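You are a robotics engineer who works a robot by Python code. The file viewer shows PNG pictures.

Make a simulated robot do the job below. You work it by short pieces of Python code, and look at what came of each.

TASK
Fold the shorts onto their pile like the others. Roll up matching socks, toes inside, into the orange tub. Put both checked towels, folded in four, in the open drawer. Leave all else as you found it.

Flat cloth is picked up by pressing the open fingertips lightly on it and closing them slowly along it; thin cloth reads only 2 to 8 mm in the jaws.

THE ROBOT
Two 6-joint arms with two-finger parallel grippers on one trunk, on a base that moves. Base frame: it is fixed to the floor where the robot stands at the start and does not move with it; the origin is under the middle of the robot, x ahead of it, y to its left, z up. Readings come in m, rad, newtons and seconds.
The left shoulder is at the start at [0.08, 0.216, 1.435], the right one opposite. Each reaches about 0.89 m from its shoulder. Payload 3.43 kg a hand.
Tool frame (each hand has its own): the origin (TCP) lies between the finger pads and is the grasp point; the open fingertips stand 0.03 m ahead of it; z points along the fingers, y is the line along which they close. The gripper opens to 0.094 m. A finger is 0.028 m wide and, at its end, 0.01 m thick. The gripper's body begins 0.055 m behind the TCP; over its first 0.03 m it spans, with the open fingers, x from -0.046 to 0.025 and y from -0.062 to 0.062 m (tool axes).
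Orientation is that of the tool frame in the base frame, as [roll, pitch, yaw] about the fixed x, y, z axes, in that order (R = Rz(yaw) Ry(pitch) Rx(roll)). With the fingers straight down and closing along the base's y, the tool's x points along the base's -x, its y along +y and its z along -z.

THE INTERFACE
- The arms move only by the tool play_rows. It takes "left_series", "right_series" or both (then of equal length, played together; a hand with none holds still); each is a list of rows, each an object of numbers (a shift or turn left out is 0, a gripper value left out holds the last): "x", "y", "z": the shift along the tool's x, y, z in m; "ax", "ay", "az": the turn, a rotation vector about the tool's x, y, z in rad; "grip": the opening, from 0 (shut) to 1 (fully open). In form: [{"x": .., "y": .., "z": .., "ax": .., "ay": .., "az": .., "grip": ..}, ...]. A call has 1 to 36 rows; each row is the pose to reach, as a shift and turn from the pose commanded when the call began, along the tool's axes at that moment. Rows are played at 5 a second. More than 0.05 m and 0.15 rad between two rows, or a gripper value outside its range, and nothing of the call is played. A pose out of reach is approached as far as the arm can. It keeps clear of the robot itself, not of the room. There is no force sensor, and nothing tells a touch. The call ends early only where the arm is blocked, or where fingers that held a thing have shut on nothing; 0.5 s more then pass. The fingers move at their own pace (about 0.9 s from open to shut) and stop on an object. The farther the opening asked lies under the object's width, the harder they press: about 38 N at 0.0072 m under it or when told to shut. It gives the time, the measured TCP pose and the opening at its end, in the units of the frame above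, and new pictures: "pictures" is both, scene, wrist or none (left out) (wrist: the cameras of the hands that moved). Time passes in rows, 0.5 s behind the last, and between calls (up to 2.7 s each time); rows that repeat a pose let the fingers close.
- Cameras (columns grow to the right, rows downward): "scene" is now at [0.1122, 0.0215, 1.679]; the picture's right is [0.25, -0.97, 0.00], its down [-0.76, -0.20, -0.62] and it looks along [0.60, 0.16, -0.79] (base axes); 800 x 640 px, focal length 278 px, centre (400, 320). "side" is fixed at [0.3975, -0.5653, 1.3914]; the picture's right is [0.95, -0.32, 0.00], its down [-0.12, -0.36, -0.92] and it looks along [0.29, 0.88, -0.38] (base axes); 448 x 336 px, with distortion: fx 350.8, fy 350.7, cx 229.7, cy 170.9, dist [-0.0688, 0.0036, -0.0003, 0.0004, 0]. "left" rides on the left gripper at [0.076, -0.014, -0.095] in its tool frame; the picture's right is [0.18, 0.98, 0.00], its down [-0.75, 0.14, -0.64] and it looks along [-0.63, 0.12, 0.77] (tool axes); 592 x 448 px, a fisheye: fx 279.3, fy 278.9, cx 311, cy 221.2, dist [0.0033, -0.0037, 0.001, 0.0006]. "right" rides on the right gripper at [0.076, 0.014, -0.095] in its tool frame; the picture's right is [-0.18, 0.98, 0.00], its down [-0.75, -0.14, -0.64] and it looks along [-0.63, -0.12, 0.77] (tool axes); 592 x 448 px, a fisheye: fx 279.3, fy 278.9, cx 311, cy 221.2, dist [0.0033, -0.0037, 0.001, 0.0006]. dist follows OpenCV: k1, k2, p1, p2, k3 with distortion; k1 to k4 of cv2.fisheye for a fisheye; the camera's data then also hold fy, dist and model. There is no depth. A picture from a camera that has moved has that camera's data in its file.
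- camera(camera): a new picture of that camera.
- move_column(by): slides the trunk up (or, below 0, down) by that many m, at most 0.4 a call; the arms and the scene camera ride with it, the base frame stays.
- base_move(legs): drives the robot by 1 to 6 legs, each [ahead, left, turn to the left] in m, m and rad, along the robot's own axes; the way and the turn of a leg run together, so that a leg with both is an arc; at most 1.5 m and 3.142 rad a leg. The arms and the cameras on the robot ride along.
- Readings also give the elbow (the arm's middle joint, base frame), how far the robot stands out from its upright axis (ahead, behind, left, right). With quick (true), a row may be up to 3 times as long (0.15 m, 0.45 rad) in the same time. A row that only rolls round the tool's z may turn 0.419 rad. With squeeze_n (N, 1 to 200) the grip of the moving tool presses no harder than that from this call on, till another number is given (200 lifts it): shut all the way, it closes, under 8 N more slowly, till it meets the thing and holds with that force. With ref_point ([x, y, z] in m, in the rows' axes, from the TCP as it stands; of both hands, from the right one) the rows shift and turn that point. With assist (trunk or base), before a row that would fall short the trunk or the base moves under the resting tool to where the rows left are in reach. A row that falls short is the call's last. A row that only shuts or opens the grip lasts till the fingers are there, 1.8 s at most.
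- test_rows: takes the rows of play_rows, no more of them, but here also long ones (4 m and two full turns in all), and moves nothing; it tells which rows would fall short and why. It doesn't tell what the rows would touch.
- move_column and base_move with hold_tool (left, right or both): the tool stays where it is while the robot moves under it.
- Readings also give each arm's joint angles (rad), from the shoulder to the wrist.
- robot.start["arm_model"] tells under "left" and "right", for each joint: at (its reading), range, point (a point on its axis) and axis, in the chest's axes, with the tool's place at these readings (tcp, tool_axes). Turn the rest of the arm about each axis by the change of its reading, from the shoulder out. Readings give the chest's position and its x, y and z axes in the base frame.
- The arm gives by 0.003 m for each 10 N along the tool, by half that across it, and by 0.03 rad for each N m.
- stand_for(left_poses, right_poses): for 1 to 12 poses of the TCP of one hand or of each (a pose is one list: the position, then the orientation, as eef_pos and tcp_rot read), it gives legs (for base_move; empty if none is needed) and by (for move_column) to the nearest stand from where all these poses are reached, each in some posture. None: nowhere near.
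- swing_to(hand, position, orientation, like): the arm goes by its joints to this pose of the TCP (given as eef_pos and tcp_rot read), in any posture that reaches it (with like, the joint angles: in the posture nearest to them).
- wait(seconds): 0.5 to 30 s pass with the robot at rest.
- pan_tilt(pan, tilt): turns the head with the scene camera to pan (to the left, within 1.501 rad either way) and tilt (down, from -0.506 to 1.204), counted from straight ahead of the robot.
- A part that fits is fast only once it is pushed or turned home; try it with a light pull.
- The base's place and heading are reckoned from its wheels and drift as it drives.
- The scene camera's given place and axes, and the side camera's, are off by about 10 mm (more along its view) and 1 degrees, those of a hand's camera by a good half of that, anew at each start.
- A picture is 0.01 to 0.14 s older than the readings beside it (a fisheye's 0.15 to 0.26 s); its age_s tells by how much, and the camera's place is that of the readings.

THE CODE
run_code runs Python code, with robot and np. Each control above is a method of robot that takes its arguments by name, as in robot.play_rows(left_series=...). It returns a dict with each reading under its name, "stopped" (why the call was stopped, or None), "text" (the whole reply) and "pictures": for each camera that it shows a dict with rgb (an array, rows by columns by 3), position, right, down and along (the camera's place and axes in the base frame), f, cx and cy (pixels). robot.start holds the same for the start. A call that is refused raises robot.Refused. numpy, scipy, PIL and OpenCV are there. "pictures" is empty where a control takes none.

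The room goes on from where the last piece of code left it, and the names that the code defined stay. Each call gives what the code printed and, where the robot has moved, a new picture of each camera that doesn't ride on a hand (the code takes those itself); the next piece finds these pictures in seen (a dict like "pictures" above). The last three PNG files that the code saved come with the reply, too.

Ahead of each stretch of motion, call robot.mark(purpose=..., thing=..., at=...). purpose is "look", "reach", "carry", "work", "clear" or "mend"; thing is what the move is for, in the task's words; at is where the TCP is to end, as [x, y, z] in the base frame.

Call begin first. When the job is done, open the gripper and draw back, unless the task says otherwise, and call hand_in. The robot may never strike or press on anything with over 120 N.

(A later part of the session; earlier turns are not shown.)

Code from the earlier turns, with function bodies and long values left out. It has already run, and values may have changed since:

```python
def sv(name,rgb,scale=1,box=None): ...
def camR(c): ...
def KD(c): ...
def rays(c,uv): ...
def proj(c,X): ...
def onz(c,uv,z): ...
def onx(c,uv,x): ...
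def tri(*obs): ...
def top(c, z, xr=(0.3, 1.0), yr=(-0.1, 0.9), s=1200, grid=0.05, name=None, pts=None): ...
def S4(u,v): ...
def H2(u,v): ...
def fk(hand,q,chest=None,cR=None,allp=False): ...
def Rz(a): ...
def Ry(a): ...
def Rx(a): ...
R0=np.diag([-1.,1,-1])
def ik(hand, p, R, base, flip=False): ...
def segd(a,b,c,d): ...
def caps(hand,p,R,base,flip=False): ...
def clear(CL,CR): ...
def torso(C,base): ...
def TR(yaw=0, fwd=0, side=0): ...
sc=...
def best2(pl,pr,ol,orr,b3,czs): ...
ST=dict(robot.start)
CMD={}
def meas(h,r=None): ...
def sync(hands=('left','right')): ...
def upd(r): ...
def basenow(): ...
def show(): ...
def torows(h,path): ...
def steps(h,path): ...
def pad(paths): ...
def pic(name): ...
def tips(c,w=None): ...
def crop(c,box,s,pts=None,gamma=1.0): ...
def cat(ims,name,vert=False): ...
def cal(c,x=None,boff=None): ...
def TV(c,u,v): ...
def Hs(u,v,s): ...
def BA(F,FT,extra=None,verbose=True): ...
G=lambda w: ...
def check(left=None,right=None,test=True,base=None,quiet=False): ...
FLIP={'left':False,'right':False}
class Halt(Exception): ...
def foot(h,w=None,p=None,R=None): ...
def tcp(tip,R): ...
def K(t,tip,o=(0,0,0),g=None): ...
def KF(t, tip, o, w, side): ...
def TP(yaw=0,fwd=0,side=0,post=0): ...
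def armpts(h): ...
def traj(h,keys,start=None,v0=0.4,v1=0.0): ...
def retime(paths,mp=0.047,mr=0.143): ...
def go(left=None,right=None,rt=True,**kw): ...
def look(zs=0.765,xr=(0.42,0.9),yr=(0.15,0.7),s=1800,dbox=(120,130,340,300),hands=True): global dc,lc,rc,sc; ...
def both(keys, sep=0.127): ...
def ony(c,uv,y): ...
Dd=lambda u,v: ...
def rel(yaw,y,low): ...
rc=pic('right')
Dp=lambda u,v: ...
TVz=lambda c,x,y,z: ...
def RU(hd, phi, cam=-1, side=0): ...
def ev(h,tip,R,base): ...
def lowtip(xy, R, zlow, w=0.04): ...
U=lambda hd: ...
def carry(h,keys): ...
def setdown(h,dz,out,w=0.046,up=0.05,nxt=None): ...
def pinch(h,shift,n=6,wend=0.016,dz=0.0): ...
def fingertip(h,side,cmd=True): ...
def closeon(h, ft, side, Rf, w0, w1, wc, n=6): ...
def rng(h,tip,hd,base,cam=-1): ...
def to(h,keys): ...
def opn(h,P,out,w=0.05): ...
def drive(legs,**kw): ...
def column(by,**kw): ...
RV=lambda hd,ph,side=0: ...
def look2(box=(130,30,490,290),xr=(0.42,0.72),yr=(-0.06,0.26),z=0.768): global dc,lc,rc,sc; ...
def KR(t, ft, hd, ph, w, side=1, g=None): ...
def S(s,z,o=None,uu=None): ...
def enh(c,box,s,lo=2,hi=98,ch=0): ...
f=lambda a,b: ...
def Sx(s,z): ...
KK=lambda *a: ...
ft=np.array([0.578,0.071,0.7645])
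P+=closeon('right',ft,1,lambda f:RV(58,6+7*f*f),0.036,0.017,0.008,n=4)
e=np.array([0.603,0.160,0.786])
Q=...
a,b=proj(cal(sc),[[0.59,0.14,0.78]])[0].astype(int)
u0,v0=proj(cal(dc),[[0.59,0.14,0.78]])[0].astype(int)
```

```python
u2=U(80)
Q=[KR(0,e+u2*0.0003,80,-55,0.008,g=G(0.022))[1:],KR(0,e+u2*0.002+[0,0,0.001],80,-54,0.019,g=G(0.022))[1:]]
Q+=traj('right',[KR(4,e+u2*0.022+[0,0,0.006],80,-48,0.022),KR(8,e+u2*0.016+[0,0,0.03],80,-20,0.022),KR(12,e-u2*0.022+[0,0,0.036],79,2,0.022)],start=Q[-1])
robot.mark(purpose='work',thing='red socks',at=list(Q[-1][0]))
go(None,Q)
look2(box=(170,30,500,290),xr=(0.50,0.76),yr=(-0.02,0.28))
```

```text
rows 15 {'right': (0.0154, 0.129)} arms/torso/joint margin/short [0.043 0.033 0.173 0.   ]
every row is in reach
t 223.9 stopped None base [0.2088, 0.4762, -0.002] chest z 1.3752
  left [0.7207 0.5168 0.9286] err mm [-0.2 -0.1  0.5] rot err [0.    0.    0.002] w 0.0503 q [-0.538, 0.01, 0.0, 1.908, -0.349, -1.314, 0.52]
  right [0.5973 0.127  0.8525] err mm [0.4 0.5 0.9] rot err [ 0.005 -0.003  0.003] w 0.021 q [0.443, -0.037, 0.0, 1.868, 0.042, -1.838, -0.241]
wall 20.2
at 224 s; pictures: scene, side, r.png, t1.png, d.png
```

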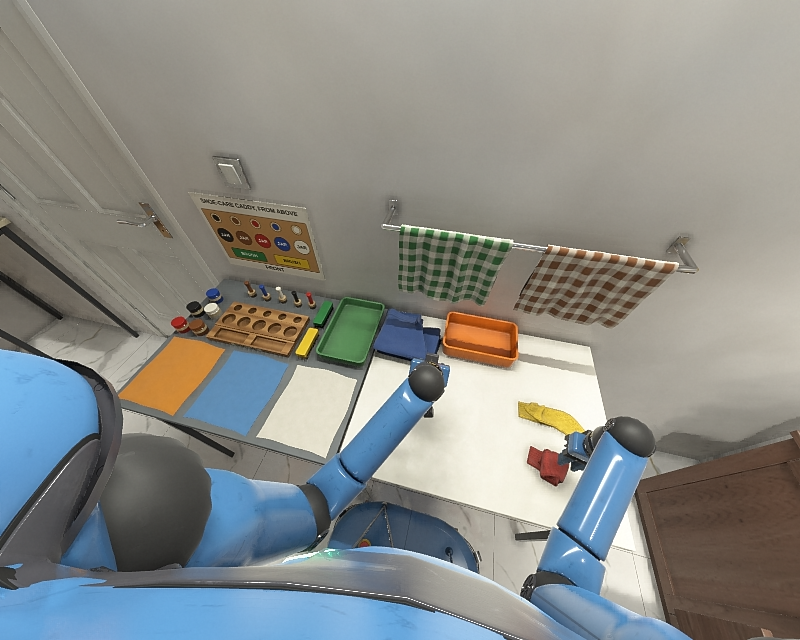

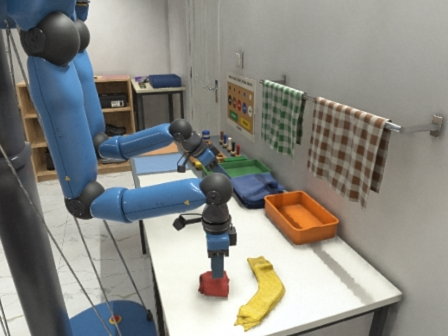

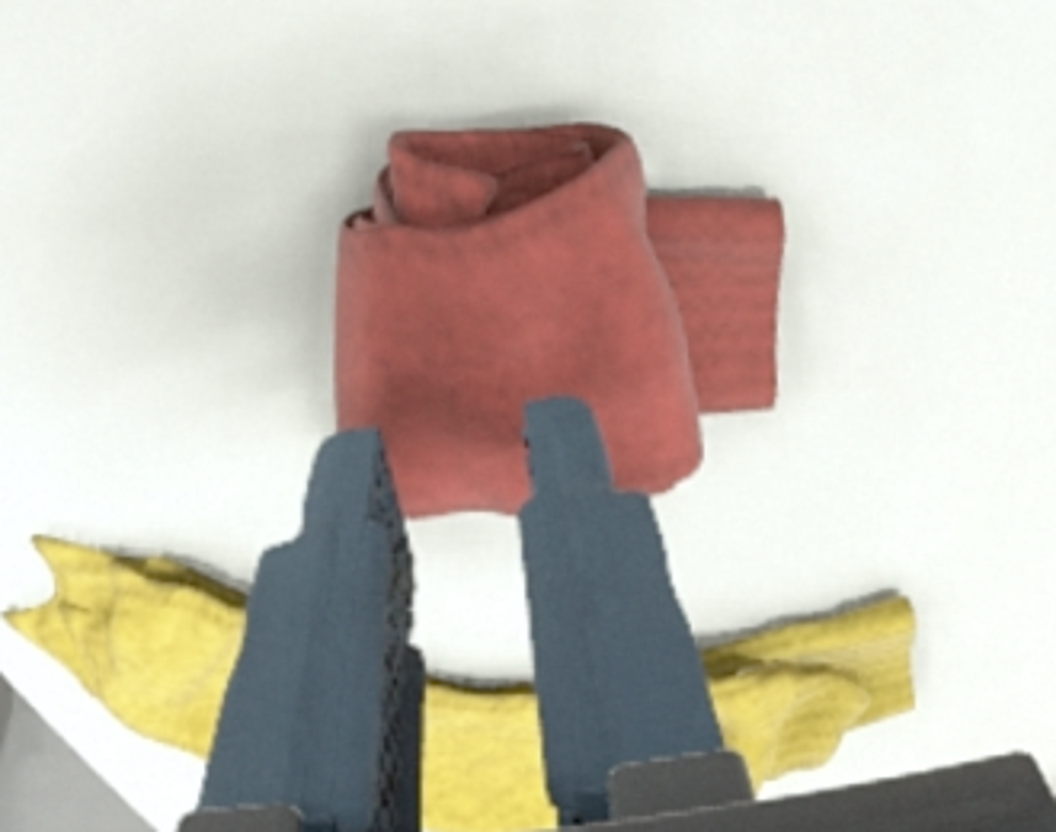

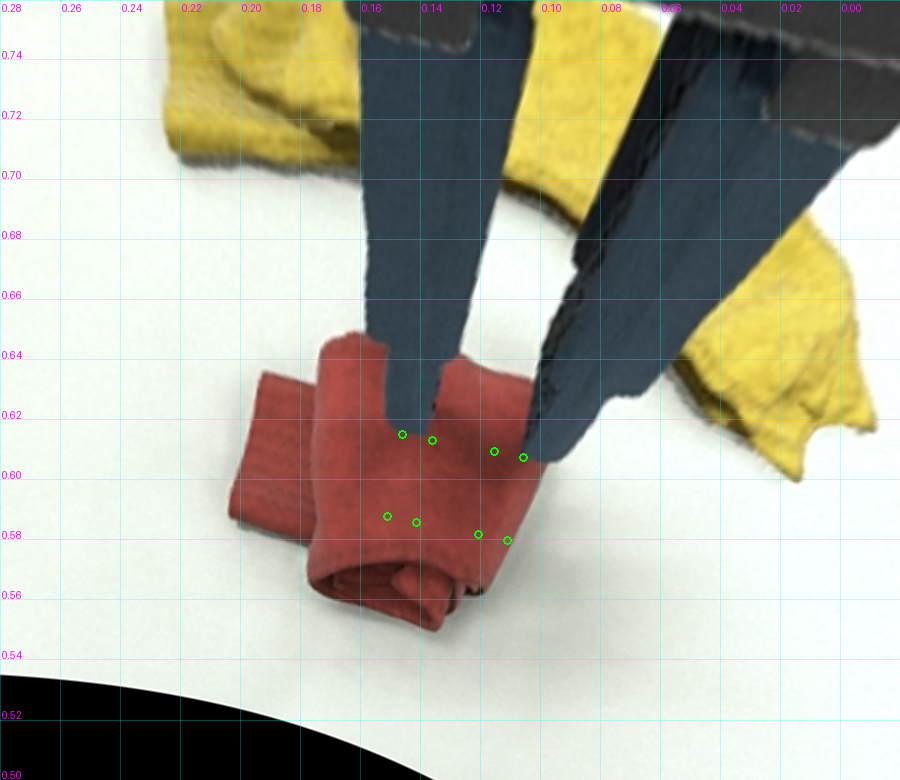

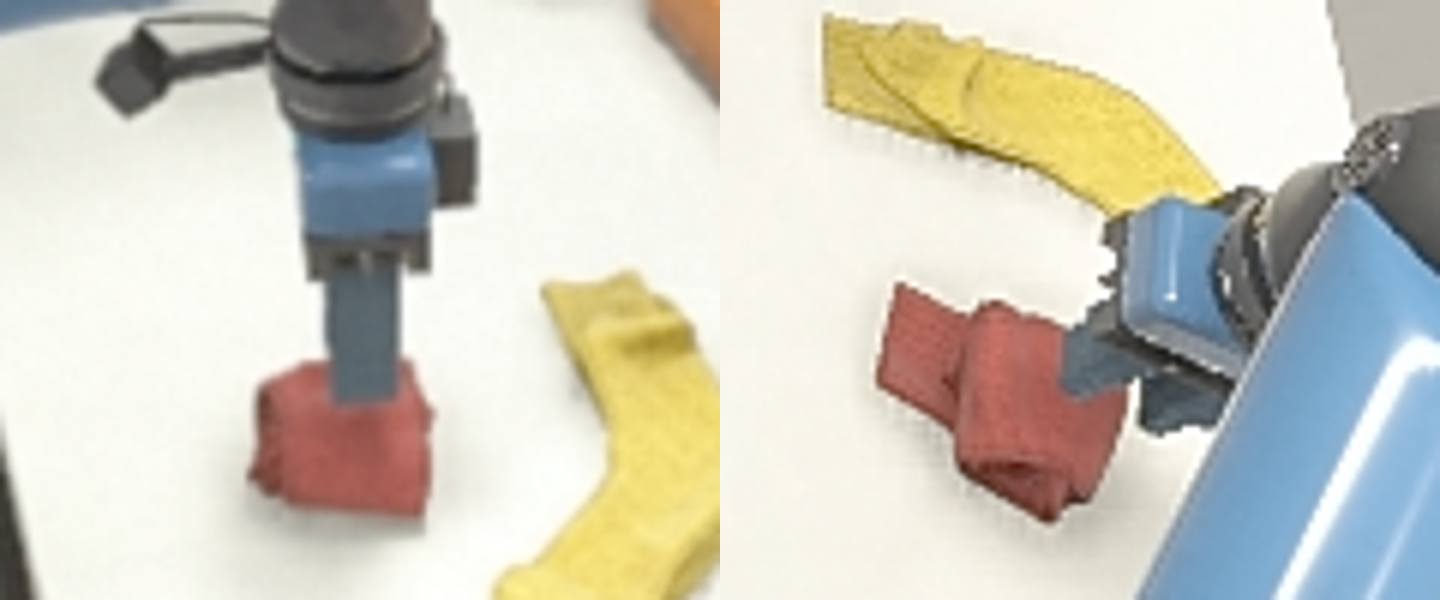

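```python
cr,cs,cd=cal(rc),cal(sc),cal(dc)
a,b=proj(cs,[meas('right')[0]])[0].astype(int)
fs=lambda x,y:((x-720)/6+a-70-0.42,y/6+b-60-0.42)
fr=lambda x,y:(x/3.2+170-0.34,y/3.2+30-0.34)
print('toe spike',tri((cr,fr(497,188)),(cs,fs(1018,483))))
print('inner rear corner',tri((cr,fr(395,133)),(cs,fs(1050,520))))
print('top edge',tri((cr,fr(450,230)),(cs,fs(1045,466))))
print('outer front',tri((cr,fr(700,470)),(cs,fs(985,303))))
for z in (0.785,0.79,0.795,0.80):
    print(z,np.round(onz(cr,[fr(450,230)],z)[0],3),np.round(onz(cs,[fs(1045,466)],z)[0],3))
def RX(hd,ph,fw):
    # jaws close along hd, tips lean toward hd by ph, and to the right of hd (about the jaw axis) by fw
    return Rz(np.radians(hd))@Ry(-np.radians(ph))@Rx(-np.radians(fw))@Rz(-np.pi/2)@R0
print(np.round(RX(90,0,40)-TR(0,40,0),3).max())
for nm,tip,R in [('grip',(0.605,0.17,0.775),RX(80,30,38)),('grip0',(0.605,0.17,0.77),RX(80,0,38)),('tub',(0.965,0.31,0.775),RX(90,-10,38)),('tub2',(0.965,0.42,0.775),RX(90,0,38)),('tubup',(0.93,0.42,0.90),RX(90,0,45))]:
    print(nm,caps('right',tcp(tip,R),R,basenow(),FLIP['right'])[1:])
```

```text
toe spike (array([0.5624, 0.1491, 0.7774]), [0.0027, 0.0027])
inner rear corner (array([0.5488, 0.1359, 0.7756]), [0.0001, 0.0001])
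top edge (array([0.5689, 0.1385, 0.7804]), [0.0001, 0.0001])
outer front (array([0.6253, 0.1678, 0.799 ]), [0.0003, 0.0003])
0.785 [0.568 0.139 0.785] [0.567 0.14  0.785]
0.79 [0.566 0.139 0.79 ] [0.566 0.143 0.79 ]
0.795 [0.565 0.139 0.795] [0.565 0.145 0.795]
0.8 [0.564 0.14  0.8  ] [0.563 0.147 0.8  ]
0.0
grip (array([ 0.78255834, -0.33093134,  0.        ,  1.74738305,  0.81919747,
       -1.18046686, -0.66014205]), 0, np.float64(0.8182469467663347))
grip0 (array([ 0.36885747, -0.4435248 ,  0.        ,  1.88672351,  0.16878226,
       -0.79651635, -0.27404732]), 0, np.float64(0.6789064937145384))
tub (array([-0.14823708,  0.74493719,  0.        ,  0.35664257, -0.48632225,
       -0.50247694,  0.4431772 ]), np.float64(0.0023564696981399624), np.float64(0.3217325652132296))
tub2 (array([-0.28714281,  0.8279058 ,  0.        ,  0.21768761, -0.42214158,
       -0.43641084,  0.61357558]), np.float64(0.013949214039819302), np.float64(0.18277760745298754))
tubup (array([-0.31878601,  0.42244121,  0.        ,  1.28285846, -0.27165162,
       -0.96303421,  0.38551729]), 0, np.float64(1.0440957878019792))
at 224 s; pictures: none, as the robot has not moved
```

```python
u2=U(79); f0=np.array([0.598,0.137,0.0])
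z=lambda q,zz: np.array([q[0],q[1],zz])
Q=traj('right',[KR(4,z(f0,0.789),79,1,0.022),KR(6,z(f0+u2*0.006,0.780),79,0,0.022),KR(15,z(f0+u2*0.066,0.781),79,0,0.022),KR(17,z(f0+u2*0.072,0.792),79,0,0.022),K(24,(0.606,0.178,0.826),RX(80,0,25),G(0.075))])
robot.mark(purpose='work',thing='red socks',at=list(Q[-1][0]))
go(None,Q)
look2(box=(150,30,480,290),xr=(0.50,0.76),yr=(0.0,0.30))
```

```text
rows 24 {'right': (0.0096, 0.093)} arms/torso/joint margin/short [ 0.182 -0.016  0.194  0.   ]
every row is in reach
t 229.1 stopped None base [0.2088, 0.4762, -0.002] chest z 1.3752
  left [0.7207 0.5169 0.9287] err mm [-0.2  0.   0.6] rot err [0.    0.    0.002] w 0.0503 q [-0.538, 0.01, 0.0, 1.908, -0.349, -1.314, 0.52]
  right [0.5938 0.1804 0.8544] err mm [0.3 0.2 1.2] rot err [-0.001 -0.005 -0.002] w 0.0747 q [0.302, -0.349, 0.0, 2.091, 0.054, -1.306, -0.126]
wall 37.9
at 229 s; pictures: scene, side, r.png, t1.png, d.png
```

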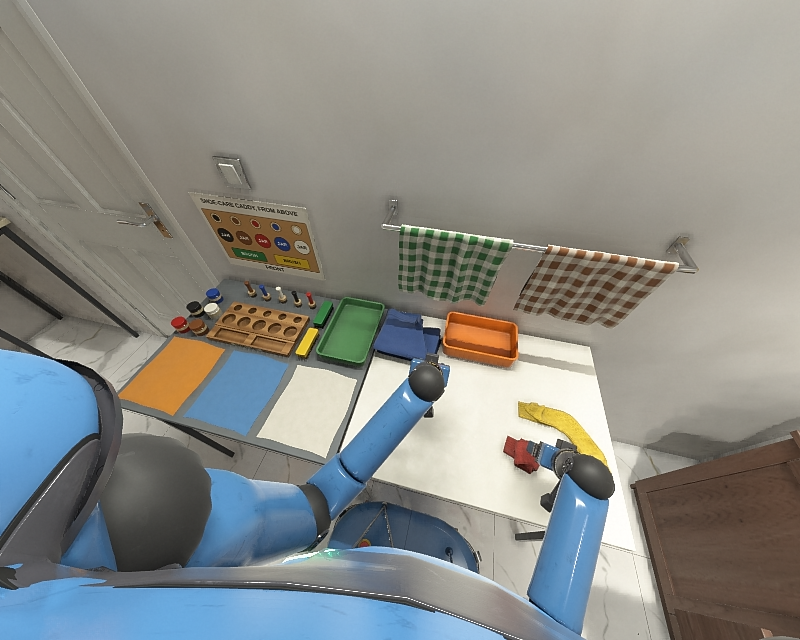

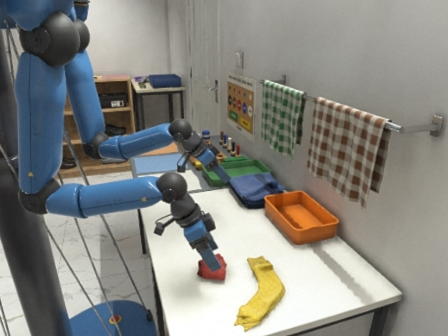

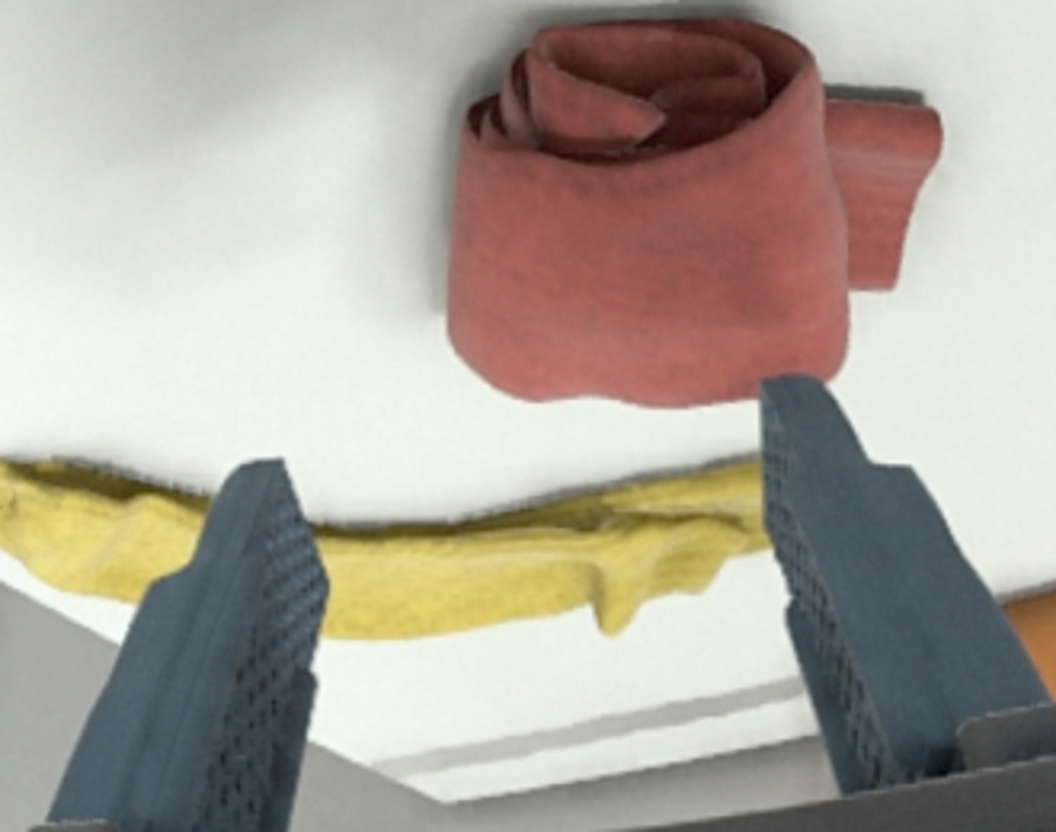

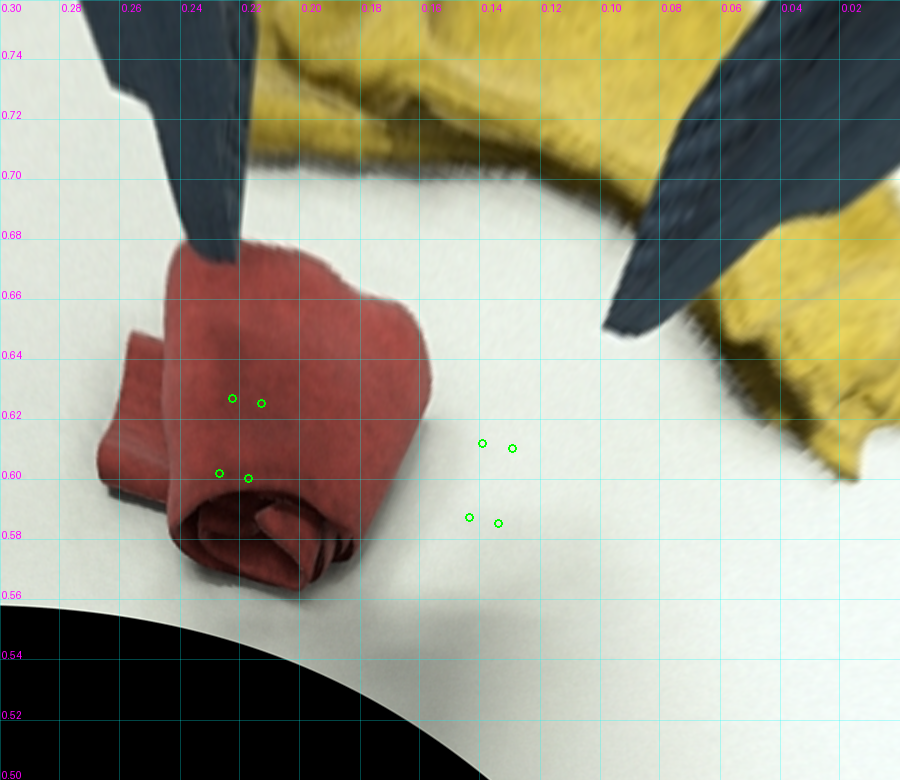

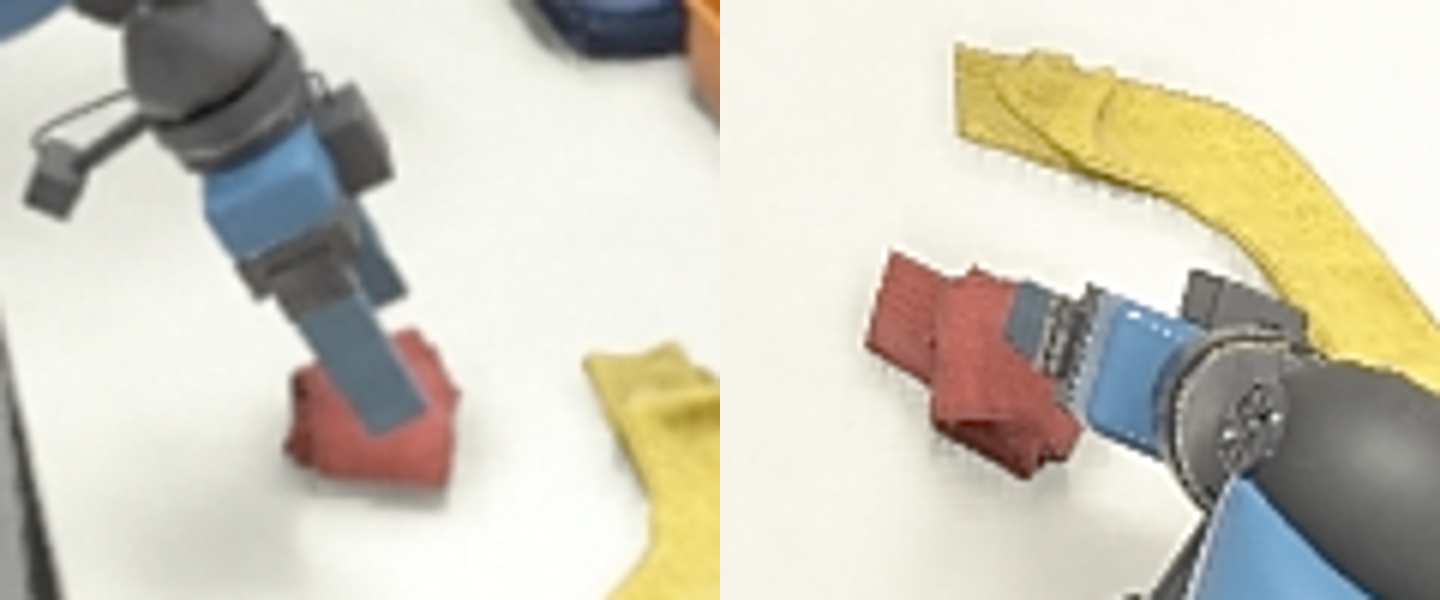

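```python
def KX(t,ft,hd,ph,fw,w,side=1,g=None):
    R=RX(hd,ph,fw); return (t,np.array(ft,float)-0.03*R[:,2]-side*w/2*R[:,1],R,G(w) if g is None else g)
ft=np.array([0.624,0.246,0.7700])
P=traj('right',[KX(6,ft+[-0.012,0.004,0.036],82,1,33,0.086),KX(12,ft,82,1,33,0.082)])
P+=closeon('right',ft-U(82)*0.0,1,lambda f:RX(82,1+3*f*f,33),0.082,0.03,0.018,n=7)
robot.mark(purpose='reach',thing='red socks',at=list(P[-1][0]))
go(None,P,squeeze_n=8)
look2(box=(170,60,470,310),xr=(0.50,0.76),yr=(0.05,0.35))
```

```text
rows 21 {'right': (0.0086, 0.033)} arms/torso/joint margin/short [ 0.18  -0.017  0.48   0.   ]
every row is in reach
t 236.7 stopped None base [0.2088, 0.4762, -0.002] chest z 1.3752
  left [0.7206 0.517  0.9287] err mm [-0.3  0.1  0.6] rot err [-0.002 -0.     0.001] w 0.0503 q [-0.538, 0.01, 0.0, 1.908, -0.349, -1.314, 0.52]
  right [0.6062 0.2354 0.7956] err mm [0.3 0.7 1.3] rot err [-0.003 -0.006 -0.003] w 0.0205 q [0.12, -0.4, 0.0, 1.895, 0.058, -0.913, 0.021]
wall 95.3
at 237 s; pictures: scene, side, r.png, t1.png, d.png
```

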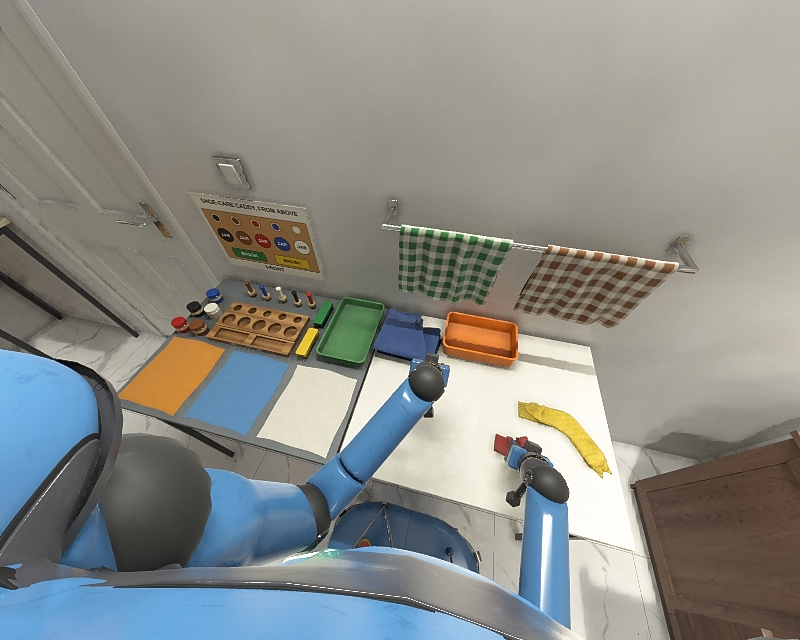

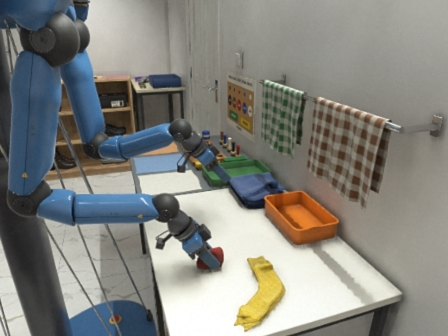

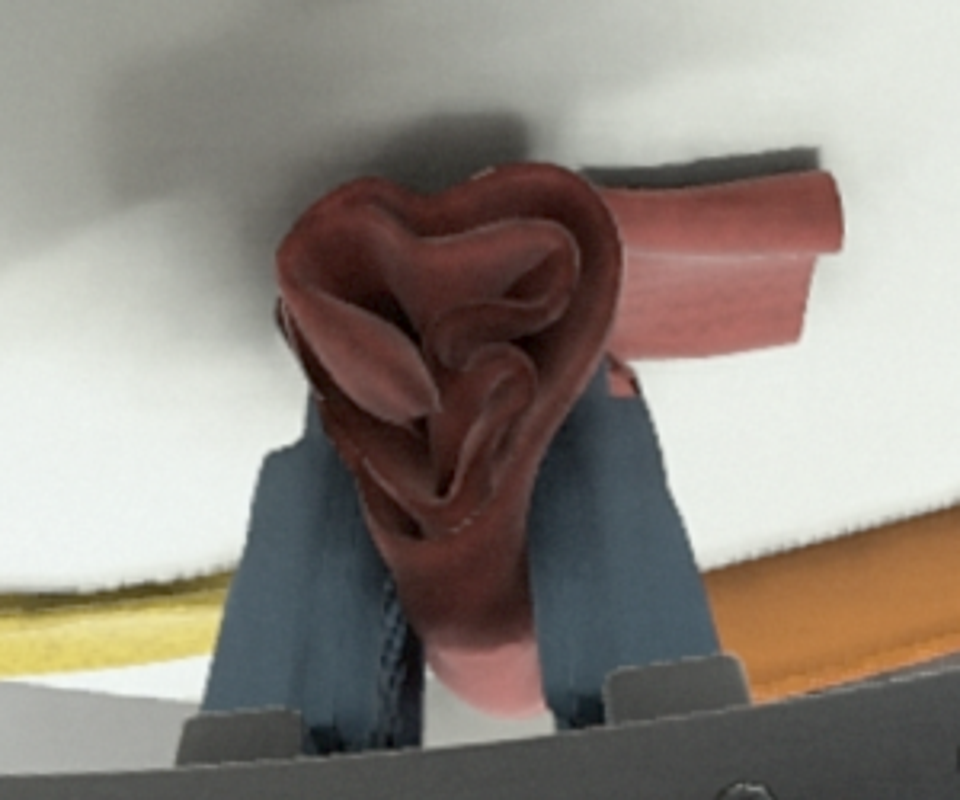

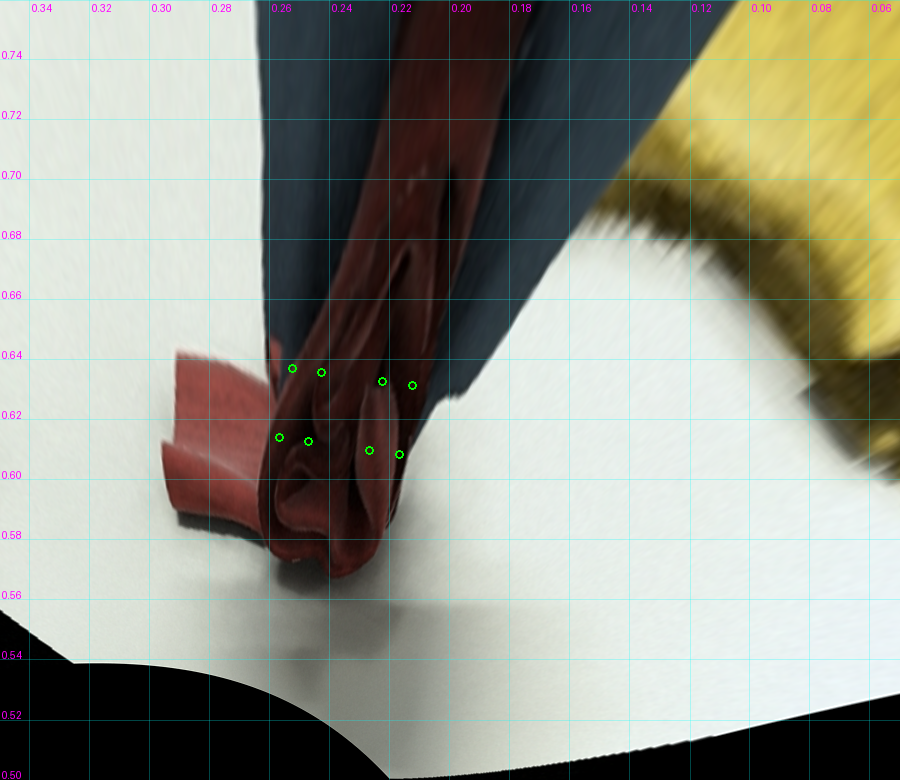

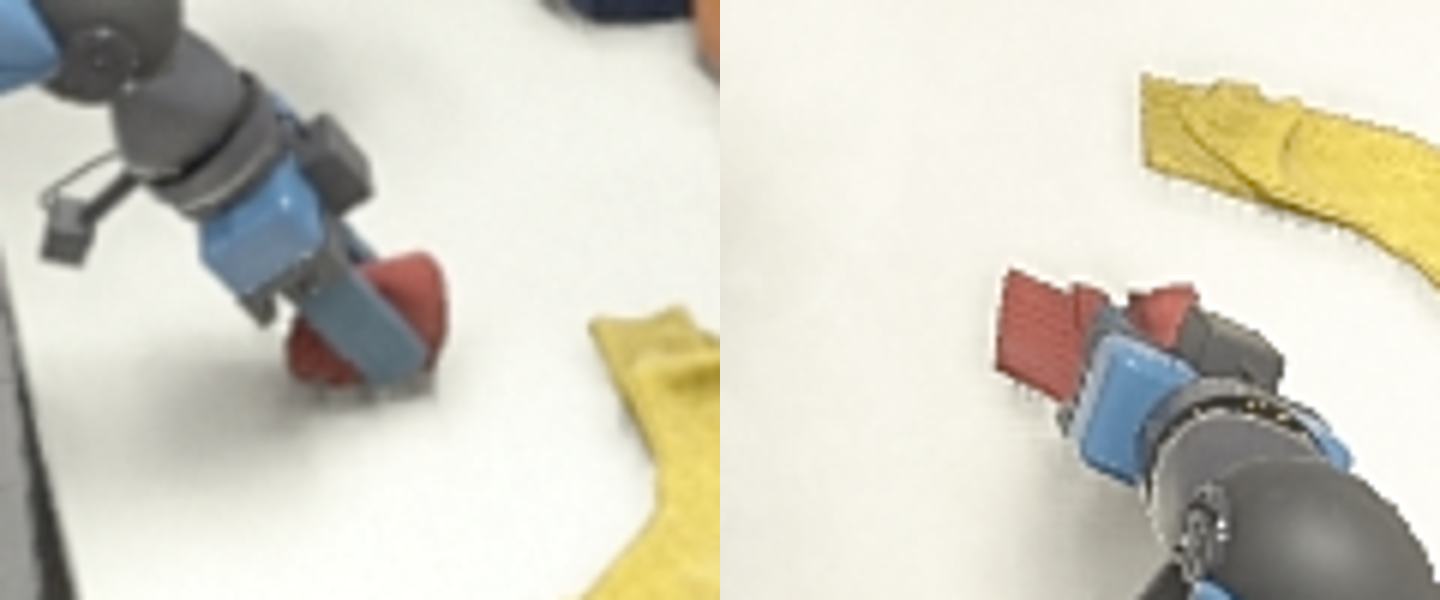

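```python
robot.mark(purpose='carry',thing='red socks',at=[0.958,0.29,0.803])
P=traj('right',[K(5,(0.632,0.243,0.84),RX(83,2,36),0),K(13,(0.77,0.31,0.94),RX(90,0,43),0)])
go(None,P)
old=dict(CMD); z0=ST['chest position'][2]
upd(robot.move_column(by=-0.055)); dz=ST['chest position'][2]-z0
for h in CMD: CMD[h]=(old[h][0]+[0,0,dz],old[h][1])
show()
P=traj('right',[K(7,(0.90,0.365,0.893),RX(90,0,44),0),K(12,(0.962,0.378,0.852),RX(90,0,39),0)])
go(None,P)
rc=pic('right'); dc=pic('side'); sc=pic('scene')
crop(rc,(60,0,560,400),2.2,None,0.7).save('r.png')
crop(dc,(230,140,360,260),8,None,0.7).save('d.png')
top(cal(rc),0.763,(0.86,1.06),(0.22,0.52),s=3000,name='t1.png',grid=0.02,pts=foot('right'));
```

```text
rows 13 {'right': (0.0312, 0.03)} arms/torso/joint margin/short [ 0.053 -0.001  0.419  0.   ]
every row is in reach
t 239.9 stopped None base [0.2088, 0.4762, -0.002] chest z 1.3752
  left [0.7208 0.5168 0.9286] err mm [-0.1 -0.1  0.5] rot err [0.    0.    0.002] w 0.0503 q [-0.538, 0.01, 0.0, 1.908, -0.349, -1.314, 0.52]
  right [0.7499 0.3104 0.9626] err mm [0.4 0.4 0.7] rot err [ 0.003 -0.002 -0.001] w 0.0195 q [-0.14, -0.042, 0.0, 2.049, -0.099, -1.262, 0.136]
wall 48.3
t 241.1 stopped None base [0.2088, 0.4762, -0.002] chest z 1.3203
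  left [0.7213 0.5167 0.8747] err mm [ 0.4 -0.2  1.5] rot err [-0.002 -0.002  0.001] w 0.0503 q [-0.538, 0.012, 0.0, 1.908, -0.347, -1.316, 0.52]
  right [0.7504 0.3103 0.9079] err mm [0.9 0.3 0.9] rot err [ 0.003 -0.002 -0.001] w 0.0195 q [-0.14, -0.04, 0.0, 2.049, -0.099, -1.264, 0.136]
rows 12 {'right': (0.0239, 0.026)} arms/torso/joint margin/short [0.051 0.039 0.554 0.   ]
every row is in reach
t 244.1 stopped None base [0.2088, 0.4762, -0.002] chest z 1.3203
  left [0.7212 0.5168 0.874 ] err mm [ 0.3 -0.1  0.8] rot err [0.    0.    0.002] w 0.0503 q [-0.538, 0.012, 0.0, 1.908, -0.347, -1.316, 0.52]
  right [0.9433 0.3787 0.8759] err mm [0.2 0.7 0.6] rot err [ 0.003 -0.    -0.001] w 0.0195 q [-0.211, 0.543, 0.0, 1.164, -0.154, -1.042, 0.248]
wall 47.0
at 244 s; pictures: scene, side, r.png, d.png, t1.png
```

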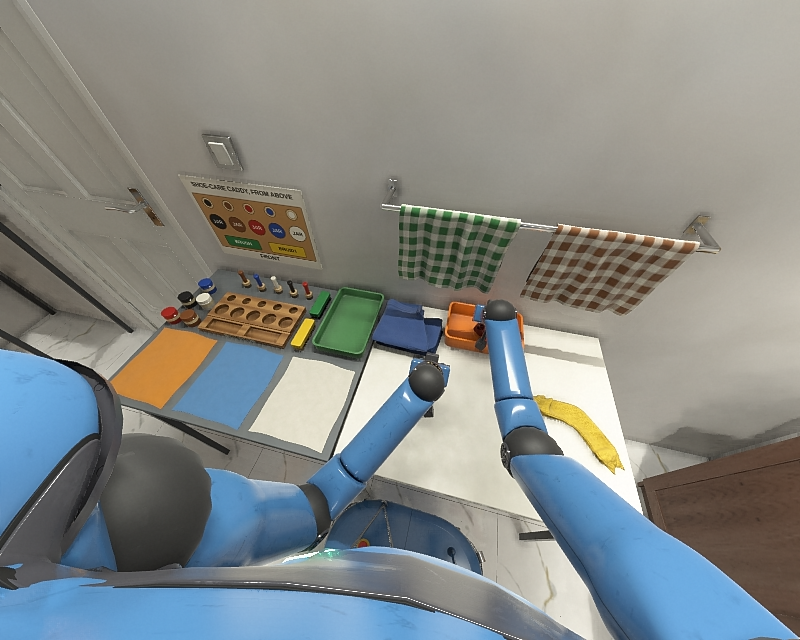

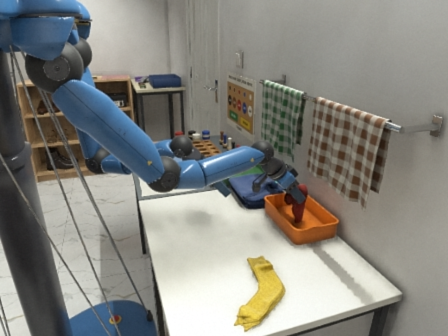

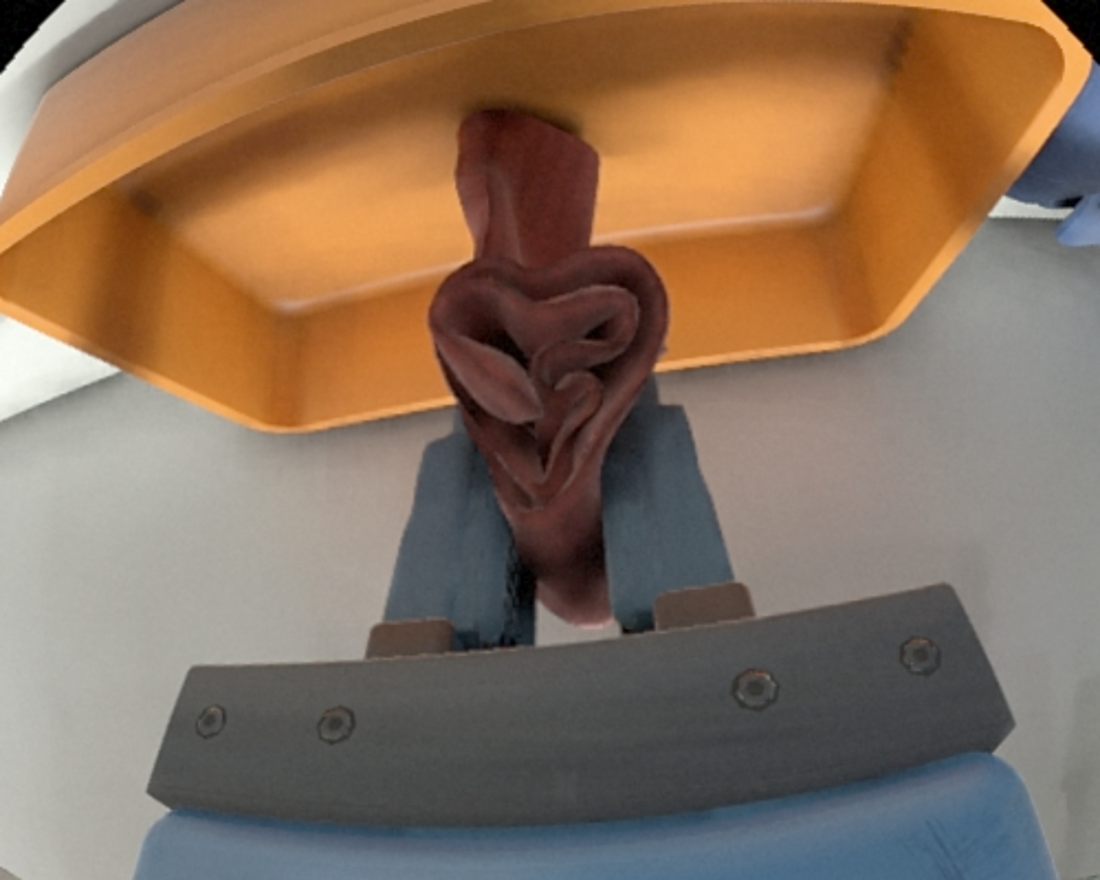

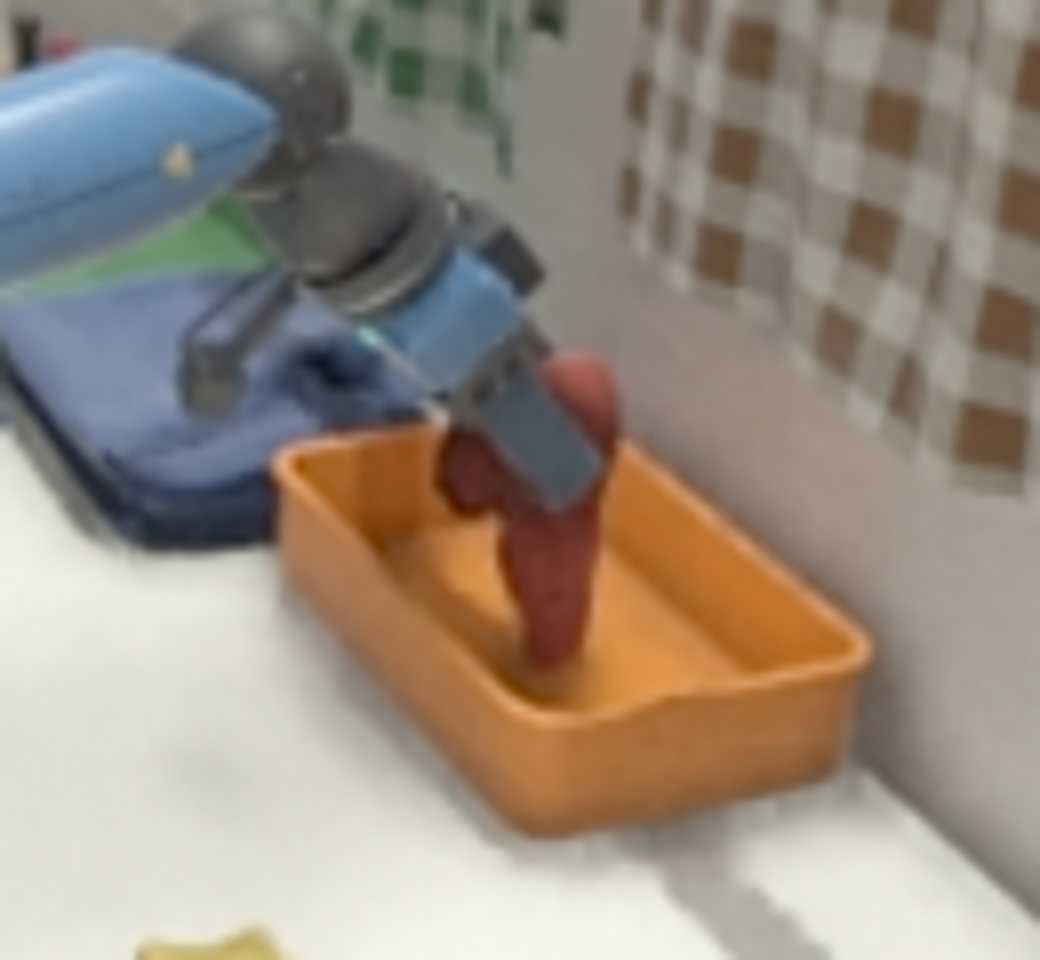

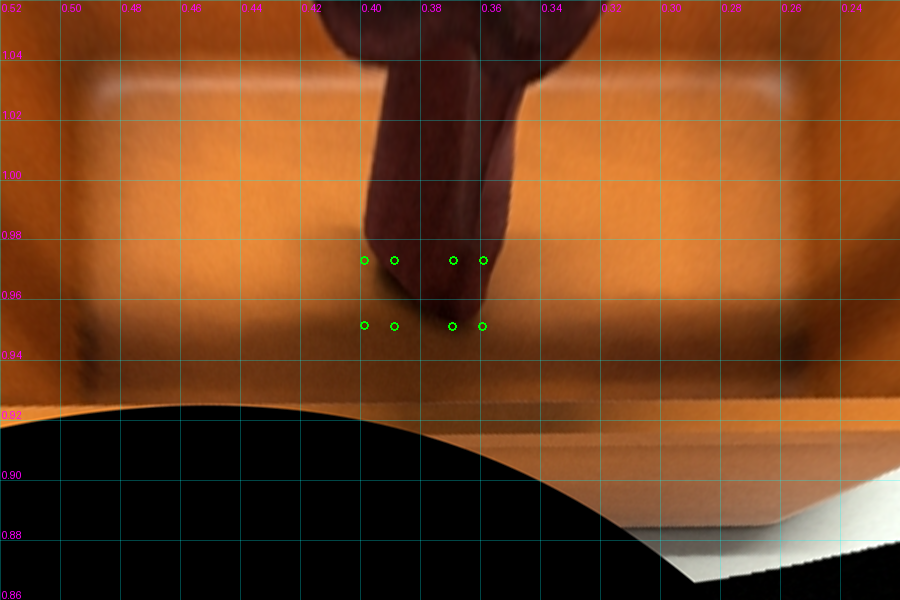

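```python
P=traj('right',[K(4,(0.966,0.352,0.832),RX(90,-3,37),0),K(8,(0.971,0.317,0.807),RX(90,-10,34),0),K(13,(0.975,0.283,0.780),RX(90,-17,33),0)])
go(None,P)
rc=pic('right'); dc=pic('side')
crop(rc,(60,0,560,400),2.2,None,0.7).save('r.png')
crop(dc,(230,150,360,260),8,None,0.7).save('d.png')
```

```text
rows 13 {'right': (0.0111, 0.037)} arms/torso/joint margin/short [0.07  0.156 0.643 0.   ]
every row is in reach
t 249.8 stopped None base [0.2088, 0.4762, -0.002] chest z 1.3203
  left [0.7211 0.5168 0.874 ] err mm [ 0.2 -0.1  0.8] rot err [0.    0.    0.002] w 0.0503 q [-0.538, 0.012, 0.0, 1.908, -0.347, -1.316, 0.52]
  right [0.9593 0.2909 0.8048] err mm [0.6 0.5 0.7] rot err [-0.003 -0.001  0.002] w 0.019 q [-0.134, 0.693, 0.0, 0.689, -0.429, -0.866, 0.239]
wall 61.4
at 250 s; pictures: scene, side, r.png, d.png
```

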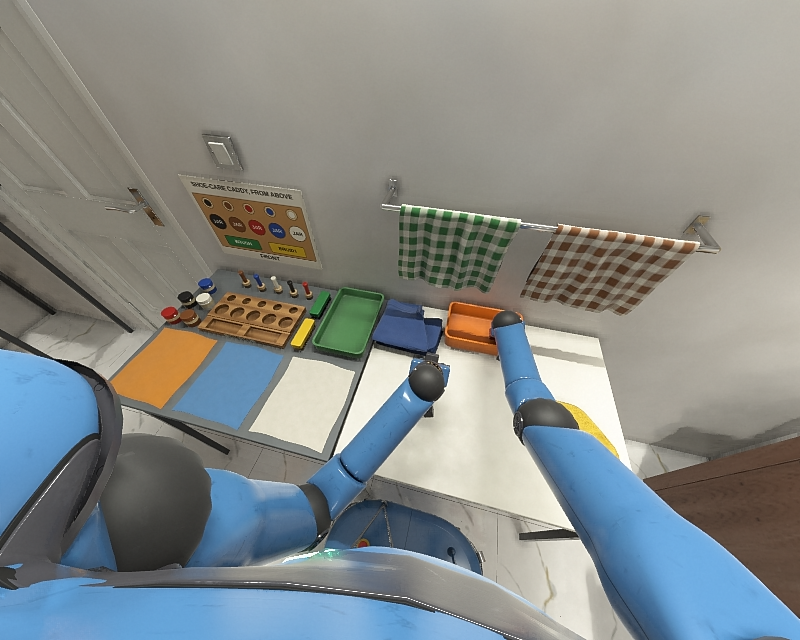

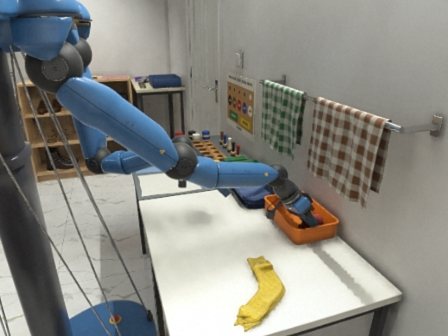

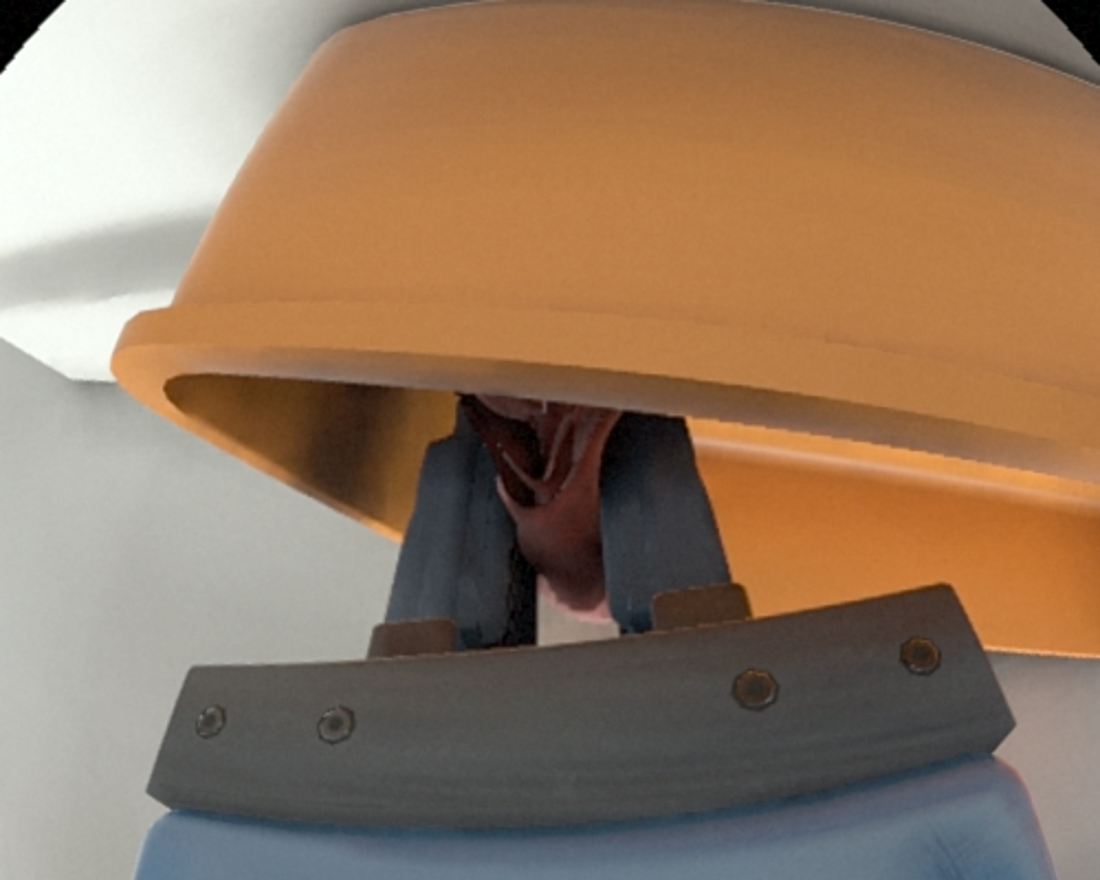

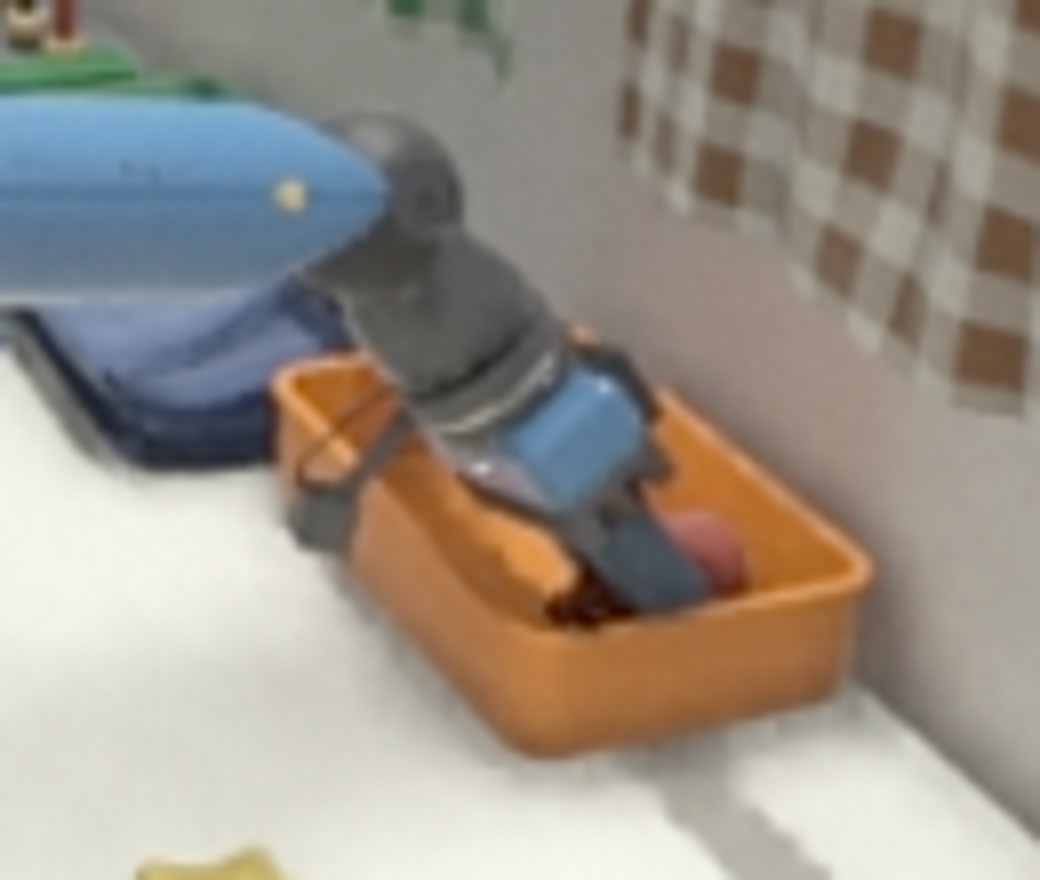

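```python
bt=fingertip('right',-1); R=CMD['right'][1]; bt=CMD['right'][0]+0.03*R[:,2]-0.0095*R[:,1]
print(bt)
P=[KX(0,bt+[0,0,dzz],90,ph,33,w,side=-1)[1:] for ph,w,dzz in [(-16,0.028,0.0005),(-13,0.038,0.001),(-10,0.048,0.001),(-8,0.058,0.001),(-7,0.064,0.002)]]
c=P[-1][0]+0.03*P[-1][1][:,2]
P+=traj('right',[K(5,c+[-0.018,0.002,0.05],RX(90,-4,34),G(0.064)),K(10,c+[-0.05,0.0,0.095],RX(90,0,30),G(0.064))],start=P[-1])
robot.mark(purpose='clear',thing='red socks',at=list(P[-1][0]))
go(None,P)
rc=pic('right'); dc=pic('side'); sc=pic('scene')
crop(rc,(150,20,450,270),3.6,None,0.7).save('r.png')
crop(dc,(230,150,360,260),8,None,0.7).save('d.png')
top(cal(rc),0.775,(0.86,1.06),(0.22,0.52),s=3000,name='t1.png',grid=0.02,pts=foot('right'));
```

```text
[0.975      0.2739151  0.78277753]
rows 15 {'right': (0.0146, 0.052)} arms/torso/joint margin/short [0.084 0.161 0.644 0.   ]
every row is in reach
t 253.5 stopped None base [0.2088, 0.4762, -0.002] chest z 1.3203
  left [0.7211 0.5167 0.8741] err mm [ 0.2 -0.2  0.9] rot err [0.    0.    0.002] w 0.0503 q [-0.538, 0.012, 0.0, 1.908, -0.347, -1.316, 0.52]
  right [0.9096 0.3064 0.9024] err mm [-0.4  0.7  0.5] rot err [-0.001 -0.007  0.001] w 0.0638 q [-0.08, 0.497, 0.0, 1.377, -0.044, -1.346, 0.08]
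wall 27.9
at 253 s; pictures: scene, side, r.png, d.png, t1.png
```

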